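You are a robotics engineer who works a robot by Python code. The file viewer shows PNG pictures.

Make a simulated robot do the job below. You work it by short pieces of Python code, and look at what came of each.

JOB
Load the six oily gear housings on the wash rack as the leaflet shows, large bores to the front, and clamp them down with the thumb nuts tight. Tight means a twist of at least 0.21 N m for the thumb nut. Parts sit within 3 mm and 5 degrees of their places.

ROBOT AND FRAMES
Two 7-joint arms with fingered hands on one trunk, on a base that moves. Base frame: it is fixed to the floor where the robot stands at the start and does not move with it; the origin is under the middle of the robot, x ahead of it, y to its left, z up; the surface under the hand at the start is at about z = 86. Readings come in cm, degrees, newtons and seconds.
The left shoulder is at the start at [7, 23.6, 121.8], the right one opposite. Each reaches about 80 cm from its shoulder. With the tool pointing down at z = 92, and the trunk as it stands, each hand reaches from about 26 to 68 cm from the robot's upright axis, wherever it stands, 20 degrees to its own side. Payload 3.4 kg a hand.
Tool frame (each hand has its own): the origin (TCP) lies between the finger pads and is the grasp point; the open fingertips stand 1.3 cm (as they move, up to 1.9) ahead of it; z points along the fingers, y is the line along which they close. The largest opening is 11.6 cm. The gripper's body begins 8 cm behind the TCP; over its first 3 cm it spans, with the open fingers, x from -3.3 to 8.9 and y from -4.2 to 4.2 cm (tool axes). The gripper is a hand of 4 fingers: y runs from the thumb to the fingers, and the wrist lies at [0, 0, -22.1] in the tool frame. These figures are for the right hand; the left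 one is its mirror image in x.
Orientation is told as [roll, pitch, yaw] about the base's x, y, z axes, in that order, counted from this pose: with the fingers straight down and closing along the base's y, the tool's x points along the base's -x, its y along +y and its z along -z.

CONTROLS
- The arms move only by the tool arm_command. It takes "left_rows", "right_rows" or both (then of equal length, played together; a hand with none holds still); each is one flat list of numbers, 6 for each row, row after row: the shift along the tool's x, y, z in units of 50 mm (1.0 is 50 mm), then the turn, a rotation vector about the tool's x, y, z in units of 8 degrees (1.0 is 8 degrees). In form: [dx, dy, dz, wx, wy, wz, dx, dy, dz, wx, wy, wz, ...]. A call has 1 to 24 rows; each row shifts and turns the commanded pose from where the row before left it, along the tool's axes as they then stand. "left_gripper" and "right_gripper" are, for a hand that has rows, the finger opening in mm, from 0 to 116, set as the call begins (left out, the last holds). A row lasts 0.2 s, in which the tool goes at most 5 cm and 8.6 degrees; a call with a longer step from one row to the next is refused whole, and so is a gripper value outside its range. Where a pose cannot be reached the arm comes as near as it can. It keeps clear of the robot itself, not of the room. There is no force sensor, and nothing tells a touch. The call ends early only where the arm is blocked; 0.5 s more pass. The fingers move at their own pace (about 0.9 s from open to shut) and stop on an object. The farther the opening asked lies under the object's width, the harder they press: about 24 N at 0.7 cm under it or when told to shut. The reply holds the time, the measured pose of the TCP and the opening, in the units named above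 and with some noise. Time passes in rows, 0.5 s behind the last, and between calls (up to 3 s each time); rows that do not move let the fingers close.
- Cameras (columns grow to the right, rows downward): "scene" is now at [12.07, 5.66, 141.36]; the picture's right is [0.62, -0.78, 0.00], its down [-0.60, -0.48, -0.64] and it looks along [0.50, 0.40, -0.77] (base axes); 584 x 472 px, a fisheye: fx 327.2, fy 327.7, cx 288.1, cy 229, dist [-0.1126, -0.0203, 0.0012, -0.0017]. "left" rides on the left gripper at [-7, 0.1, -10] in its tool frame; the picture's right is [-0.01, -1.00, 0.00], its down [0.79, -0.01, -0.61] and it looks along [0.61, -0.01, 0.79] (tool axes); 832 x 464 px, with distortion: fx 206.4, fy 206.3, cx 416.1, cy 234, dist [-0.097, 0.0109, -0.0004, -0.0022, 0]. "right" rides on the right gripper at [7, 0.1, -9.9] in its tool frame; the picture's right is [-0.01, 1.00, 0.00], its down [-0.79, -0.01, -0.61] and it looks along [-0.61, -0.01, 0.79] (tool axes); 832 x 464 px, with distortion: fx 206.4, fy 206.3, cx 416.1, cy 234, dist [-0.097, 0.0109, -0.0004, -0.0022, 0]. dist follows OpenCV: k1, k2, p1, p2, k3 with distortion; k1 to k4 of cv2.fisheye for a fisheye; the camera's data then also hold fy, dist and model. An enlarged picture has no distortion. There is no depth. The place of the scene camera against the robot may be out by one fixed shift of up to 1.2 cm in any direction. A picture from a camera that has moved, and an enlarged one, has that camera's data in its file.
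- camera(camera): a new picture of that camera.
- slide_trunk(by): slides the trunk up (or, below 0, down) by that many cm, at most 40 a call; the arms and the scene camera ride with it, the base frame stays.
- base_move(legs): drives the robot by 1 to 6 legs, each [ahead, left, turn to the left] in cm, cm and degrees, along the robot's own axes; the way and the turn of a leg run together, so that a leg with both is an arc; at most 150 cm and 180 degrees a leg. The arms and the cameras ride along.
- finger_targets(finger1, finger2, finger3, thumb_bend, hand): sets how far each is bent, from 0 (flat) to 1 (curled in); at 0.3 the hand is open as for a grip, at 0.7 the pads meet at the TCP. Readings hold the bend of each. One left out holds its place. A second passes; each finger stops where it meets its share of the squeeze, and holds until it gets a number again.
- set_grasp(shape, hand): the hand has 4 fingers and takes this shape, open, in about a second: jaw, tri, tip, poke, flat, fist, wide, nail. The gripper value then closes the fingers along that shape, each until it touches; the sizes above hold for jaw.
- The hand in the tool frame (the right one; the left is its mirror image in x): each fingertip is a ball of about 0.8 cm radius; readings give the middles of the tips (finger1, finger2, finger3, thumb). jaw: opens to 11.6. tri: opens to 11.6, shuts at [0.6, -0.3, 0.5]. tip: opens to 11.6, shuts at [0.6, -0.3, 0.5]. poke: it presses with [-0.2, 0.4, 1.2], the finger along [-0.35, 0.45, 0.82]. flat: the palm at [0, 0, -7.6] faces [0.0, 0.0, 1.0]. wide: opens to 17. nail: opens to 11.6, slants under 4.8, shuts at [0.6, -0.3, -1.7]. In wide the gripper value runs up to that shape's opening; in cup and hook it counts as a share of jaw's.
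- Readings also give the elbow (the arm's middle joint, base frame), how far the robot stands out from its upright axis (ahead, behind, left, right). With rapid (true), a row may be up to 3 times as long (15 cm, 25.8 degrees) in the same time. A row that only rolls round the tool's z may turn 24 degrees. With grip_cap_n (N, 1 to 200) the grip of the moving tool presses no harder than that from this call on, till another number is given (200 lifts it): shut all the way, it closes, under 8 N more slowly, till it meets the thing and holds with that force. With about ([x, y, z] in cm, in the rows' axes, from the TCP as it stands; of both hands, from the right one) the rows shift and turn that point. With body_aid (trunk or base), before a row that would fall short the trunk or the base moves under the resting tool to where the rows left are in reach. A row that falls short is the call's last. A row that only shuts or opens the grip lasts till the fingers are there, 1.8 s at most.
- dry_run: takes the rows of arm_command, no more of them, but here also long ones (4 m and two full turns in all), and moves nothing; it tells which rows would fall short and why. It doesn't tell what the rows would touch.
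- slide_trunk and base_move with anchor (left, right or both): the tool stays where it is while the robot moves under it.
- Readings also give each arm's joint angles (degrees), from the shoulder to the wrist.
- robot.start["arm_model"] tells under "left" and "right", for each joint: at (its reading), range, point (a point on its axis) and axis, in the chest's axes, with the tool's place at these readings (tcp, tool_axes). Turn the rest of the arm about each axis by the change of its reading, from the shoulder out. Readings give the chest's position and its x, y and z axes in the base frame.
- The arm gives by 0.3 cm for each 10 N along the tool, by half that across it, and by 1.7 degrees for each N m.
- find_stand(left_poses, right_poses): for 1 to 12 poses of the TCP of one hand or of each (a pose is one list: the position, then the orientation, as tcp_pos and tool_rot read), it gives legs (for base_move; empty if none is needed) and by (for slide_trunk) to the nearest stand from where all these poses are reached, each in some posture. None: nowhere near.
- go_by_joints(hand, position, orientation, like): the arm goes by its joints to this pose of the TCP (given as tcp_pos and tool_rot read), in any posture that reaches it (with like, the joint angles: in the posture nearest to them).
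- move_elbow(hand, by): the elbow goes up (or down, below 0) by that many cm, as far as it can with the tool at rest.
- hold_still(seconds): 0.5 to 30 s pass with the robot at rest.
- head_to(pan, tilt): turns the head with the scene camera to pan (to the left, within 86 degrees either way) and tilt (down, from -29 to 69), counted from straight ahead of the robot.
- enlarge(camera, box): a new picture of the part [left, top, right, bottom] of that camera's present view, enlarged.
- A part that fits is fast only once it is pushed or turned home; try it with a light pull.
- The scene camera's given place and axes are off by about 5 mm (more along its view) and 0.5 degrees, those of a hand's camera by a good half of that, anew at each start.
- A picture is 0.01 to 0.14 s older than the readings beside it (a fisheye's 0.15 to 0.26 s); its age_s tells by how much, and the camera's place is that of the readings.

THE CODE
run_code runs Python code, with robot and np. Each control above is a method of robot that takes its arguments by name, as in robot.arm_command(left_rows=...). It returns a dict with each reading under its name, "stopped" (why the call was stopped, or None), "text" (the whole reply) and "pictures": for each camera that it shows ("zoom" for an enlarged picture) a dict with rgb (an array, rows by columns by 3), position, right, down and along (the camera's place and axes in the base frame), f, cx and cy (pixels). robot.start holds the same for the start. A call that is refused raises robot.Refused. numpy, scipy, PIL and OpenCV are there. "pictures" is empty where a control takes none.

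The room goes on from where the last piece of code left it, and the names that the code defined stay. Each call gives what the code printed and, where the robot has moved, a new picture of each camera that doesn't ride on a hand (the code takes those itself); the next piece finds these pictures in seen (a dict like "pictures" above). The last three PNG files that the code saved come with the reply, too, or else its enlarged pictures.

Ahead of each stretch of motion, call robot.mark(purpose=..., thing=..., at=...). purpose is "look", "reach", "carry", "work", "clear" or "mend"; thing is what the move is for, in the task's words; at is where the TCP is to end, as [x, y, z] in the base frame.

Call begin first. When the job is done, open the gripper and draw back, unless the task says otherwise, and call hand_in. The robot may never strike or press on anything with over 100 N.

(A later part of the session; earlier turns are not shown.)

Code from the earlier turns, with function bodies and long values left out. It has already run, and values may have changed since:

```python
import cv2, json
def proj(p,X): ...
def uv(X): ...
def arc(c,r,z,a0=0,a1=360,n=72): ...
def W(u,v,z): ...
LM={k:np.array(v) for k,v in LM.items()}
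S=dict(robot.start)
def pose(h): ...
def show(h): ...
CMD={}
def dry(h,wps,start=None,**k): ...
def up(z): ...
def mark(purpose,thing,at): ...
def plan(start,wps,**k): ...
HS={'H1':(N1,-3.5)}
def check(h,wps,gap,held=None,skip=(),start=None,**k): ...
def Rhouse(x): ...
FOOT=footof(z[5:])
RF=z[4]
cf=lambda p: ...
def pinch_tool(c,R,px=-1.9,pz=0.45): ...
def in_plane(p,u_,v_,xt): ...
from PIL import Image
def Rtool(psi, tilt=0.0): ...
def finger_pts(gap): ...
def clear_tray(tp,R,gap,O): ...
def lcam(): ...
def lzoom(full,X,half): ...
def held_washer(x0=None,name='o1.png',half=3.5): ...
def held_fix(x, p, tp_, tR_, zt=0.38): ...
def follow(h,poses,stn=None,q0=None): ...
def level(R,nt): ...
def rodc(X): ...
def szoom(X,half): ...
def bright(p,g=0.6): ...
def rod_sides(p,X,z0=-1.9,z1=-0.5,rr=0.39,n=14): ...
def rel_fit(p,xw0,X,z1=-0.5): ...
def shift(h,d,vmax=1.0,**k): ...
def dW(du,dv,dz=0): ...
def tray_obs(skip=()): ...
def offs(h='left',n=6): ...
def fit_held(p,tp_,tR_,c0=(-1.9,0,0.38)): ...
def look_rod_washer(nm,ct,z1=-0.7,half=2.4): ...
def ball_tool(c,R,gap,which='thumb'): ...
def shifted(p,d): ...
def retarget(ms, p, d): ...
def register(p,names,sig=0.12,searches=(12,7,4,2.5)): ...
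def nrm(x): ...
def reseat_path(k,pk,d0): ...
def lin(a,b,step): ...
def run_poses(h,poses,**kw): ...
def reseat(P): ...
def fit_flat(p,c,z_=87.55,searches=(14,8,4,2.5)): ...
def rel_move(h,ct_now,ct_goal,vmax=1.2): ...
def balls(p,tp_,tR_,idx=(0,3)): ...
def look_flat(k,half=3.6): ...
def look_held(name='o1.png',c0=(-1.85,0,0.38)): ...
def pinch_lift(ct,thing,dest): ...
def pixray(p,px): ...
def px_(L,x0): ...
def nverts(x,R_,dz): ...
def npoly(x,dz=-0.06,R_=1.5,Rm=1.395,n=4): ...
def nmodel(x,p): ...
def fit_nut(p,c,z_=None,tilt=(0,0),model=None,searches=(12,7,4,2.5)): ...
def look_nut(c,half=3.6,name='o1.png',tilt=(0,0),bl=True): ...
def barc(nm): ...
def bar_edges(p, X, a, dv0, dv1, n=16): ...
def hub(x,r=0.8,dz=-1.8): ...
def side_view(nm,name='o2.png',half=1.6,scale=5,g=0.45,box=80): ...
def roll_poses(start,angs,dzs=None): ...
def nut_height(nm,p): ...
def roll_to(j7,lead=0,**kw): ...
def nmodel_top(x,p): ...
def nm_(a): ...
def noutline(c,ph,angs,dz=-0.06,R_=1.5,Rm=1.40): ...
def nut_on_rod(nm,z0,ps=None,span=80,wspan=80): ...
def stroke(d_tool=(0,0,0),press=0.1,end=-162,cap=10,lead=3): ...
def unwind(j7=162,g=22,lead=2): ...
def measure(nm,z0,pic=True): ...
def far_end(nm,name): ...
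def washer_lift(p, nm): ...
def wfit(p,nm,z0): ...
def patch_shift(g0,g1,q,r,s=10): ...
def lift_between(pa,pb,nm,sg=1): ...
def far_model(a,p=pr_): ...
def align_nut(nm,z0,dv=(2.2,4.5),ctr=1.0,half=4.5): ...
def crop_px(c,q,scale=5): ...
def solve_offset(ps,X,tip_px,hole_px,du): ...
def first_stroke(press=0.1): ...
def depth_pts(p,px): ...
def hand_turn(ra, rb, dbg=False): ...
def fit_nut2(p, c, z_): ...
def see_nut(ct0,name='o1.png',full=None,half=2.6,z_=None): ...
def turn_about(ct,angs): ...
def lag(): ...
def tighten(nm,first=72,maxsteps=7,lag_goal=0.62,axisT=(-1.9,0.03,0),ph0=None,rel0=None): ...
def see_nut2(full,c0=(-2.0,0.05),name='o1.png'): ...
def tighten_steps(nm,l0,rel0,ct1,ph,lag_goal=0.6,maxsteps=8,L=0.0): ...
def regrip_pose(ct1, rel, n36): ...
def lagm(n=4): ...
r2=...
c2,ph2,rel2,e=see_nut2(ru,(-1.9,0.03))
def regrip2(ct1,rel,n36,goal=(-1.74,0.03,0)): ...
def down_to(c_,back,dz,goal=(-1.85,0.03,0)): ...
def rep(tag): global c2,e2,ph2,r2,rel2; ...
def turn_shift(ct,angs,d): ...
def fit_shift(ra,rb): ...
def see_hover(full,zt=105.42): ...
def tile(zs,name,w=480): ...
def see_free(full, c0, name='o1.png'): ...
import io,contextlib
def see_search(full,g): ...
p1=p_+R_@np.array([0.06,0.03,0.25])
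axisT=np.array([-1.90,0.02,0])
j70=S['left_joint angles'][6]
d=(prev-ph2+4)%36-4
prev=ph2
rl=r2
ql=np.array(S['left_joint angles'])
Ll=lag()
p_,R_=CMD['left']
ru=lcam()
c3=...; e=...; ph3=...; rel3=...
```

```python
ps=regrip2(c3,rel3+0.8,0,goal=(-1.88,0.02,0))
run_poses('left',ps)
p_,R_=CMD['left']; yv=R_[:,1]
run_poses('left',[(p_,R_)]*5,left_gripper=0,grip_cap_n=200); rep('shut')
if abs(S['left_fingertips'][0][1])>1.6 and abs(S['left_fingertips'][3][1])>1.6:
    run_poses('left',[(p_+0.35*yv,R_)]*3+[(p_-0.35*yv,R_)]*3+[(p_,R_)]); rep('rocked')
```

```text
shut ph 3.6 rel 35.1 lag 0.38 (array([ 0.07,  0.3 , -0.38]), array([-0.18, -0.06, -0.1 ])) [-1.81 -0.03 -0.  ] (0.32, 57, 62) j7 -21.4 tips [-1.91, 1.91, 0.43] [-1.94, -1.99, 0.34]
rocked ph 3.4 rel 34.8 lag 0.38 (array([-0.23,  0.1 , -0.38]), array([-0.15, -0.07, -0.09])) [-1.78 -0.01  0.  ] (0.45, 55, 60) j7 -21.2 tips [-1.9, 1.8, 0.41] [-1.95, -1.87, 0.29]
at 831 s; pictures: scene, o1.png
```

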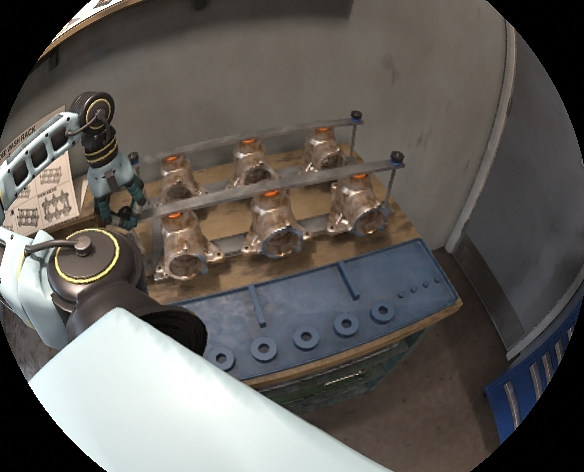

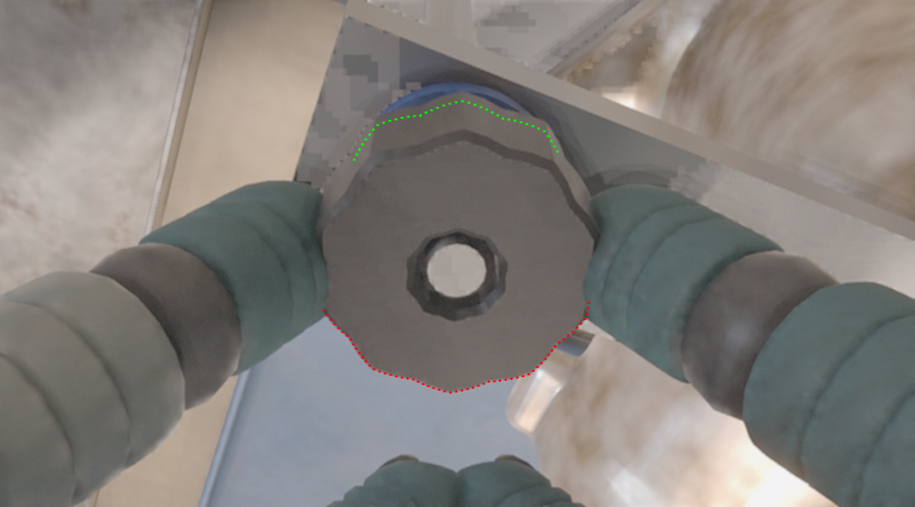

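```python
axisT=np.array([-1.89,0.0,0]); prev=ph2; l0=lag()[0][2]
for st in ([4,4],[8,8],[8,8],[8,8]):
    j70=S['left_joint angles'][6]
    run_poses('left',turn_about(axisT,st)); rep(sum(st))
    d=(prev-ph2+4)%36-4; prev=ph2; print('   nut turned',round(d,1),'dj7',round(S['left_joint angles'][6]-j70,1))
    if d<0.25*sum(st) or abs(c2[0]+1.8)>0.3: break
```

```text
8 ph 3.4 rel 6.9 lag 0.0 (array([-0.31,  0.3 , -0.38]), array([ 0.07, -0.03, -0.18])) [-1.99 -0.02 -0.  ] (0.37, 54, 61) j7 -29.7 tips [-1.9, 1.8, 0.41] [-1.95, -1.87, 0.29]
   nut turned -0.0 dj7 -8.5
at 833 s; pictures: scene, o1.png
```

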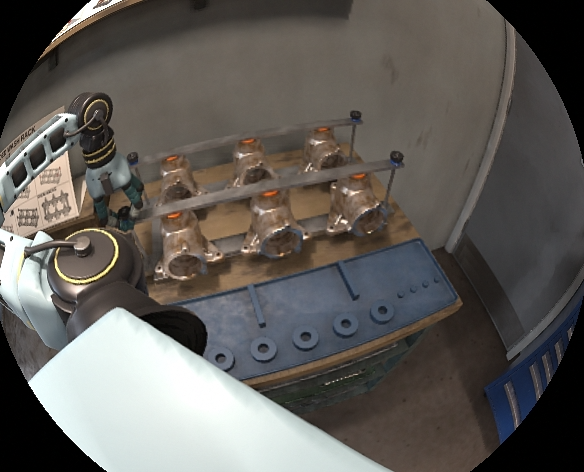

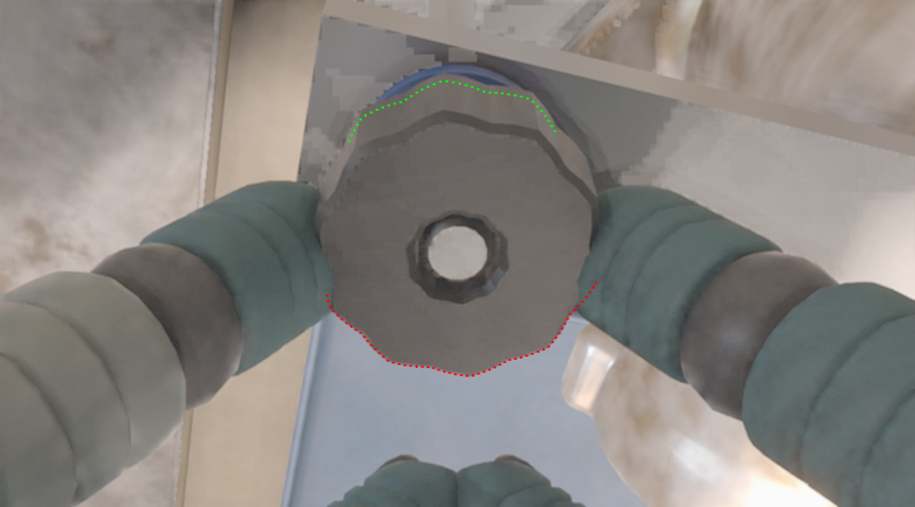

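```python
A_=lcam(); zA=pose('left')[0][2]; LA=lag()
with contextlib.redirect_stdout(io.StringIO()): fa=see_free(A_,(-2.08,0.0,-0.15),name='o1.png')
p_,R_=CMD['left']
try: run_poses('left',[(p_-up(0.5),R_),(p_-up(1.0),R_)])
except RuntimeError as ex: print(ex)
B_=lcam()
with contextlib.redirect_stdout(io.StringIO()): fb=see_free(B_,(-2.08,0.0,-0.35),name='o2.png')
print(zA,LA,fa); print(pose('left')[0][2],lag(),fb,S['left_fingertips']); print(hand_turn(A_,B_))
```

```text
105.29 (array([-0.31,  0.3 , -0.38]), array([ 0.07, -0.03, -0.18])) (array([-2.15, -0.01, -0.25]), np.float64(3.1571447815344658), np.float64(6.625835691446181), (0.5, 73, 90))
104.87 (array([-0.12, -0.6 , -0.08]), array([ 0.29,  0.07, -0.76])) (array([-2.2 , -0.04, -0.45]), np.float64(3.500595049163111), np.float64(7.137422406012362), (0.4, 87, 94)) [[-1.88, 1.71, 0.41], [1.86, 0.27, 0.34], [1.87, -0.56, 0.46], [-1.95, -1.87, 0.29]]
(array([ 0.24, -0.87,  0.36,  0.11,  0.06,  0.32]), 0.285, 337)
at 833 s; pictures: scene, o1.png, o2.png
```

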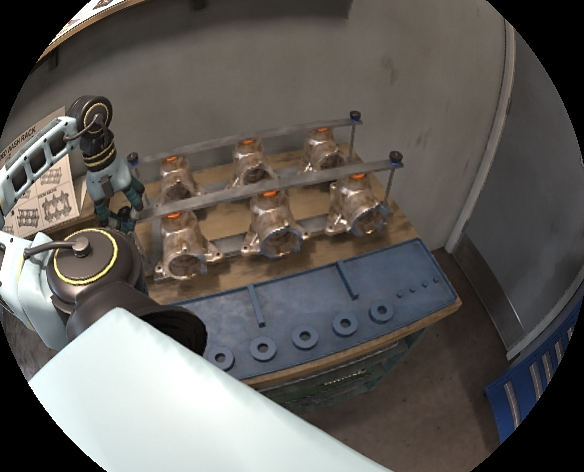

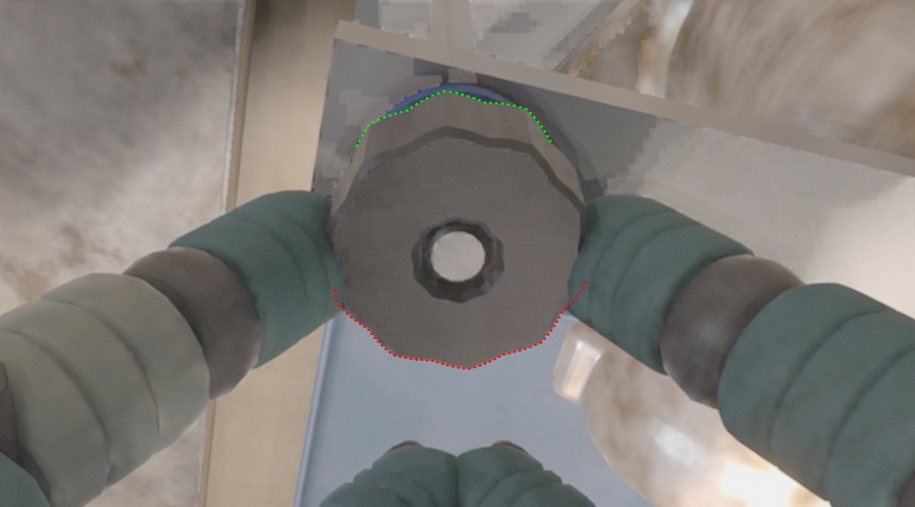

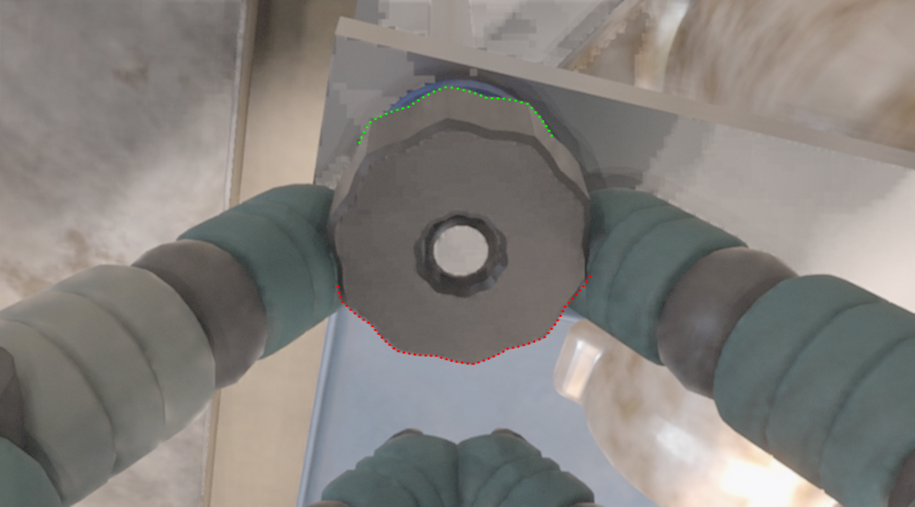

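```python
p_,R_=CMD['left']
for tgt in ((60,24,114),(58,10,114),(62,30,116)):
    wps=[(p_+up(4.6),R_,1.6),(W(*tgt),Rtool(0,0))]
    print(tgt); dry('left',wps); check('left',wps,4.5)
```

```text
(60, 24, 114)
dry: left hand would fall short: row 2 (row 2: joint 2, 6 at its end (1 is at the shoulder); short by 4.5 cm and 4.0 degrees; the last pose is in reach with the trunk moved by -5.0 cm; with body_aid the robot looks for a place from which the rows are in reach)
left fingertips at the last pose, as now bent (base frame): [[49.1, 45.7, 113.7], [46.1, 43.1, 113.8], [46.4, 42.2, 113.7], [50.4, 42.3, 113.8]]
8 rows; near: {'rodFL': (1.8, [72, 24, 105]), 'H6': (3.0, [72, 24, 105])}
(58, 10, 114)
dry: left hand would fall short: row 2 (row 2: joint 4 at its end (1 is at the shoulder); short by 6.2 cm and 3.0 degrees; the last pose is in reach with the trunk moved by -5.0 cm; with body_aid the robot looks for a place from which the rows are in reach)
left fingertips at the last pose, as now bent (base frame): [[52.2, 31.9, 113.7], [49.1, 29.3, 113.8], [49.4, 28.4, 113.7], [53.4, 28.5, 113.8]]
10 rows; near: {'rodFL': (1.8, [72, 24, 105]), 'H6': (3.0, [72, 24, 105])}
(62, 30, 116)
dry: left hand would fall short: row 2 (row 2: joint 2, 6 at its end (1 is at the shoulder); short by 7.5 cm and 7.0 degrees; another posture of the arm reaches the last pose; with body_aid the robot looks for a place from which the rows are in reach)
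left fingertips at the last pose, as now bent (base frame): [[48.9, 52.0, 115.7], [45.9, 49.4, 115.8], [46.2, 48.6, 115.7], [50.2, 48.7, 115.8]]
8 rows; near: {'rodFL': (1.8, [72, 24, 105]), 'H6': (3.0, [72, 24, 105])}
at 833 s; pictures: scene
```

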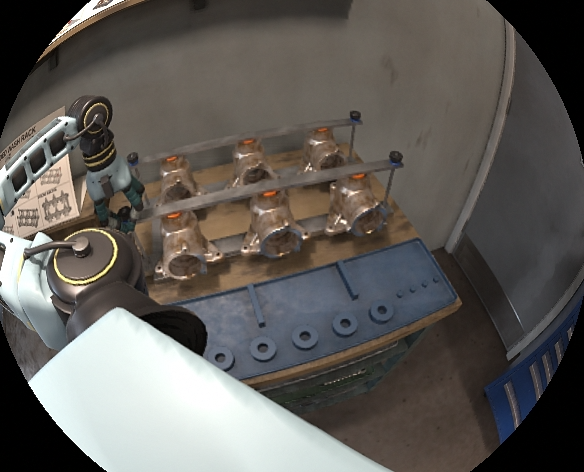

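```python
for tgt,ps_ in (((71,23,120),0),((69,19,119),0),((67,15,117),0),((66,12,116),10),((72,26,120),10)):
    wps=[(p_+up(4.6),R_,1.6),(W(*tgt),Rtool(ps_,0))]
    print(tgt); dry('left',wps)
```

```text
(71, 23, 120)
dry: every row is in reach
left fingertips at the last pose, as now bent (base frame): [[59.8, 48.6, 119.7], [56.7, 46.0, 119.8], [57.1, 45.1, 119.7], [61.1, 45.2, 119.8]]
(69, 19, 119)
dry: every row is in reach
left fingertips at the last pose, as now bent (base frame): [[59.3, 44.2, 118.7], [56.3, 41.5, 118.8], [56.6, 40.7, 118.7], [60.6, 40.8, 118.8]]
(67, 15, 117)
dry: every row is in reach
left fingertips at the last pose, as now bent (base frame): [[58.9, 39.7, 116.7], [55.8, 37.1, 116.8], [56.1, 36.2, 116.7], [60.1, 36.4, 116.8]]
(66, 12, 116)
dry: every row is in reach
left fingertips at the last pose, as now bent (base frame): [[58.6, 36.7, 115.7], [56.0, 33.6, 115.8], [56.4, 32.8, 115.7], [60.4, 33.6, 115.8]]
(72, 26, 120)
dry: every row is in reach
left fingertips at the last pose, as now bent (base frame): [[59.3, 51.9, 119.7], [56.7, 48.8, 119.8], [57.2, 48.0, 119.7], [61.1, 48.8, 119.8]]
at 833 s; pictures: scene
```

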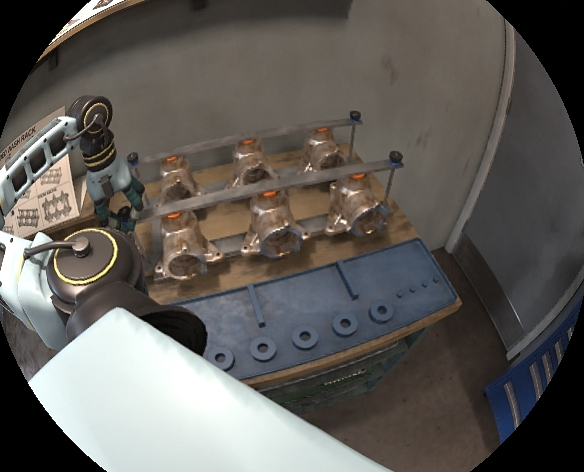

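```python
p_,R_=CMD['left']; end=W(70,22,120)
mark('clear','front left thumb nut',end)
pa=p_+up(0.8)
ps=[(pa,R_)]*2+plan((pa,R_),[(pa+up(4.0),R_,2.0),(end,R_)])
run_poses('left',ps,left_gripper=60)
show('left'); show('right')
tile([szoom(LM[nm]-up(1.5),2.0) for nm in ('tBL','tBR','tFL','tFR')],'o1.png')
zz=szoom(W(83,-3.5,98),9.0); b=bright(zz,0.75); Image.fromarray(b['rgb'] if isinstance(b,dict) else b).save('o2.png')
full=lcam(); b=bright(full,0.7); Image.fromarray(b['rgb'] if isinstance(b,dict) else b).save('o3.png')
```

```text
left t 835.6 uvz [ 69.98  22.01 120.21] rot rel [ 0.   0.5 12. ] gap 6.0 q [ 69 140 -43 120 -58 109 -24] elbow [ 51.8  43.4 131.1] stand [ 18.99  13.75 -61.6  122.17]
right t 835.6 uvz [-29.83 -30.22 111.44] rot rel [ 0.   0.1 78. ] gap 7.2 q [  74  132  -66   96  102 -100   98] elbow [-25.   -0.8 127.8] stand [ 18.99  13.75 -61.6  122.17]
at 836 s; pictures: scene, o1.png, o2.png, o3.png
```

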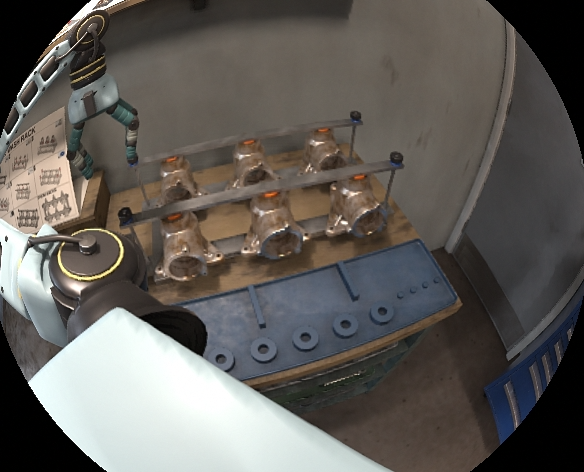

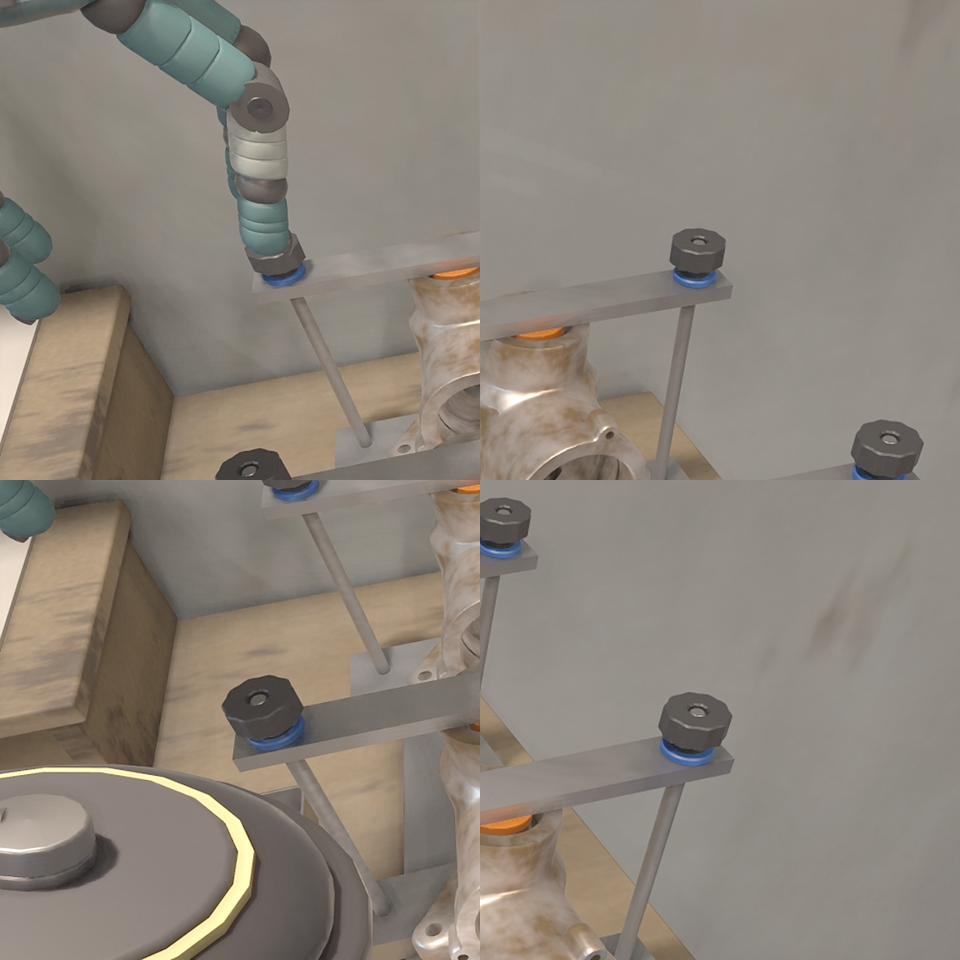

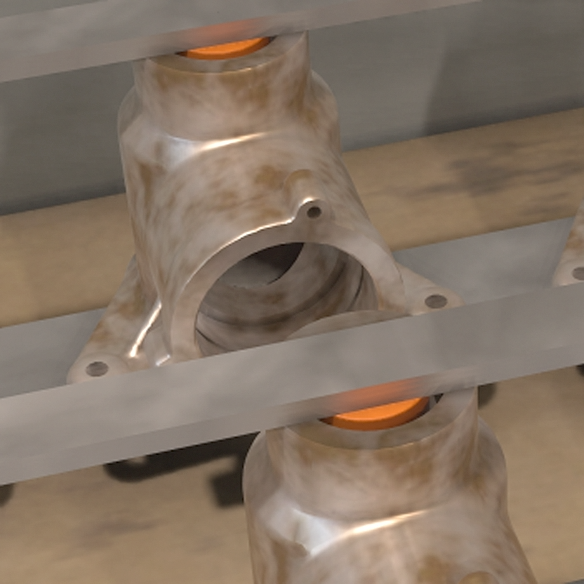

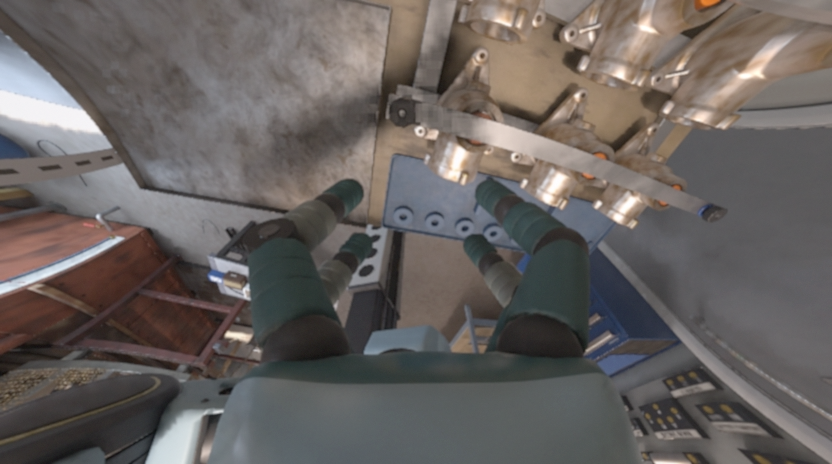

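```python
print({k_:(np.round(uv(v_[0]),2),v_[1]) for k_,v_ in HS.items()})
r_=robot.enlarge(camera='scene',box=[110,90,420,310]); zz=r_['pictures']['zoom']; Image.fromarray(zz['rgb']).resize((1100,int(1100*zz['rgb'].shape[0]/zz['rgb'].shape[1]))).save('o1.png')
r_=robot.enlarge(camera='scene',box=[0,100,110,245]); zz=r_['pictures']['zoom']; Image.fromarray(zz['rgb']).save('o2.png')
```

```text
{'H1': (array([ 93.18, -21.95, 102.48]), 180.0), 'H4': (array([ 93.19,  -3.46, 102.46]), 180.0), 'H5': (array([ 93.17,  15.06, 102.44]), 180.0), 'H2': (array([ 73.7 , -21.91, 102.43]), 180.0), 'H3': (array([ 73.71,  -3.46, 102.43]), 180.0), 'H6': (array([ 73.7 ,  15.02, 102.43]), 180.0)}
at 836 s; pictures: o1.png, o2.png
```

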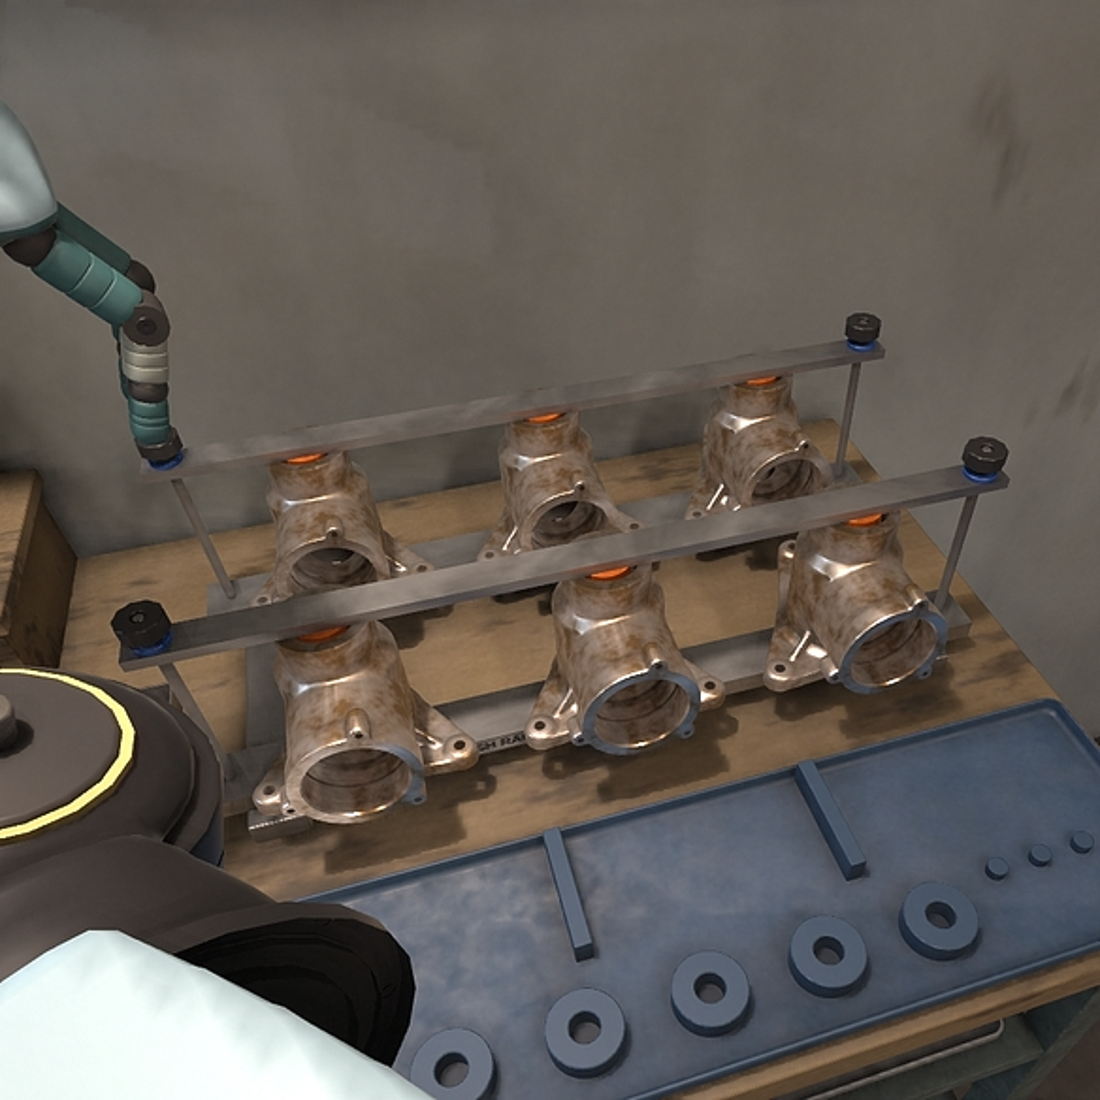

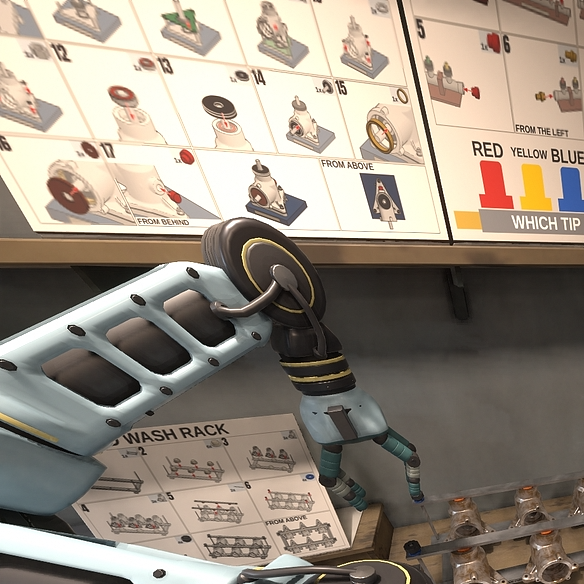

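```python
print(FOOT, RF)
zs=[]
for k_ in ('H5','H4','H1','H6','H3','H2'):
    N_,y_=HS[k_]; x_=np.r_[N_,0,0,y_]; Rh=Rhouse(x_)
    z_=szoom(N_-up(6),8.5)
    im_=(bright(z_,0.7)); im_=(im_['rgb'] if isinstance(im_,dict) else im_).copy()
    msg=[]
    for i_ in range(len(FOOT)):
        Pf=N_+Rh@FOOT[i_]
        for q_ in proj(z_,arc(Pf,RF,Pf[2],n=16)): cv2.circle(im_,(int(round(q_[0])),int(round(q_[1]))),1,(255,0,0),-1)
    for q_ in proj(z_,arc(N_,3.04,N_[2],n=60)): cv2.circle(im_,(int(round(q_[0])),int(round(q_[1]))),1,(0,255,0),-1)
    zs.append(cv2.resize(im_,(500,500)))
Image.fromarray(np.vstack([np.hstack(zs[:3]),np.hstack(zs[3:])])).save('o1.png')
```

```text
[[ -8.8    0.   -10.54]
 [  3.98  -6.39 -10.54]
 [  3.98   6.39 -10.54]] 0.4144269751194118
at 836 s; pictures: o1.png
```

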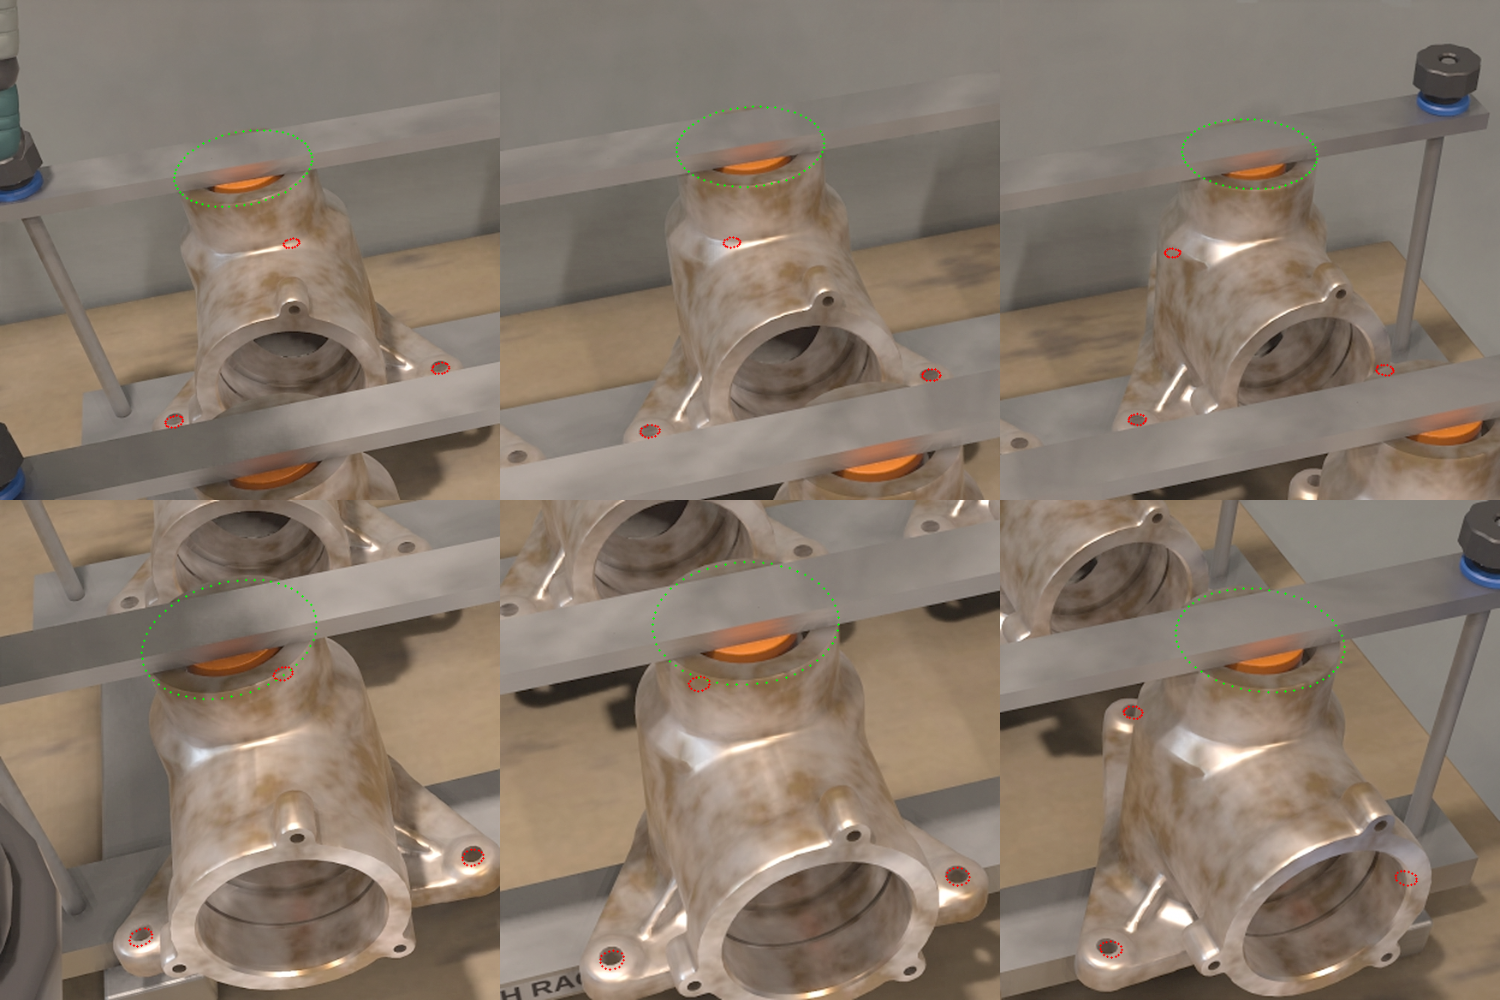

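Request:
hand_in()

```text
Handed in.
```

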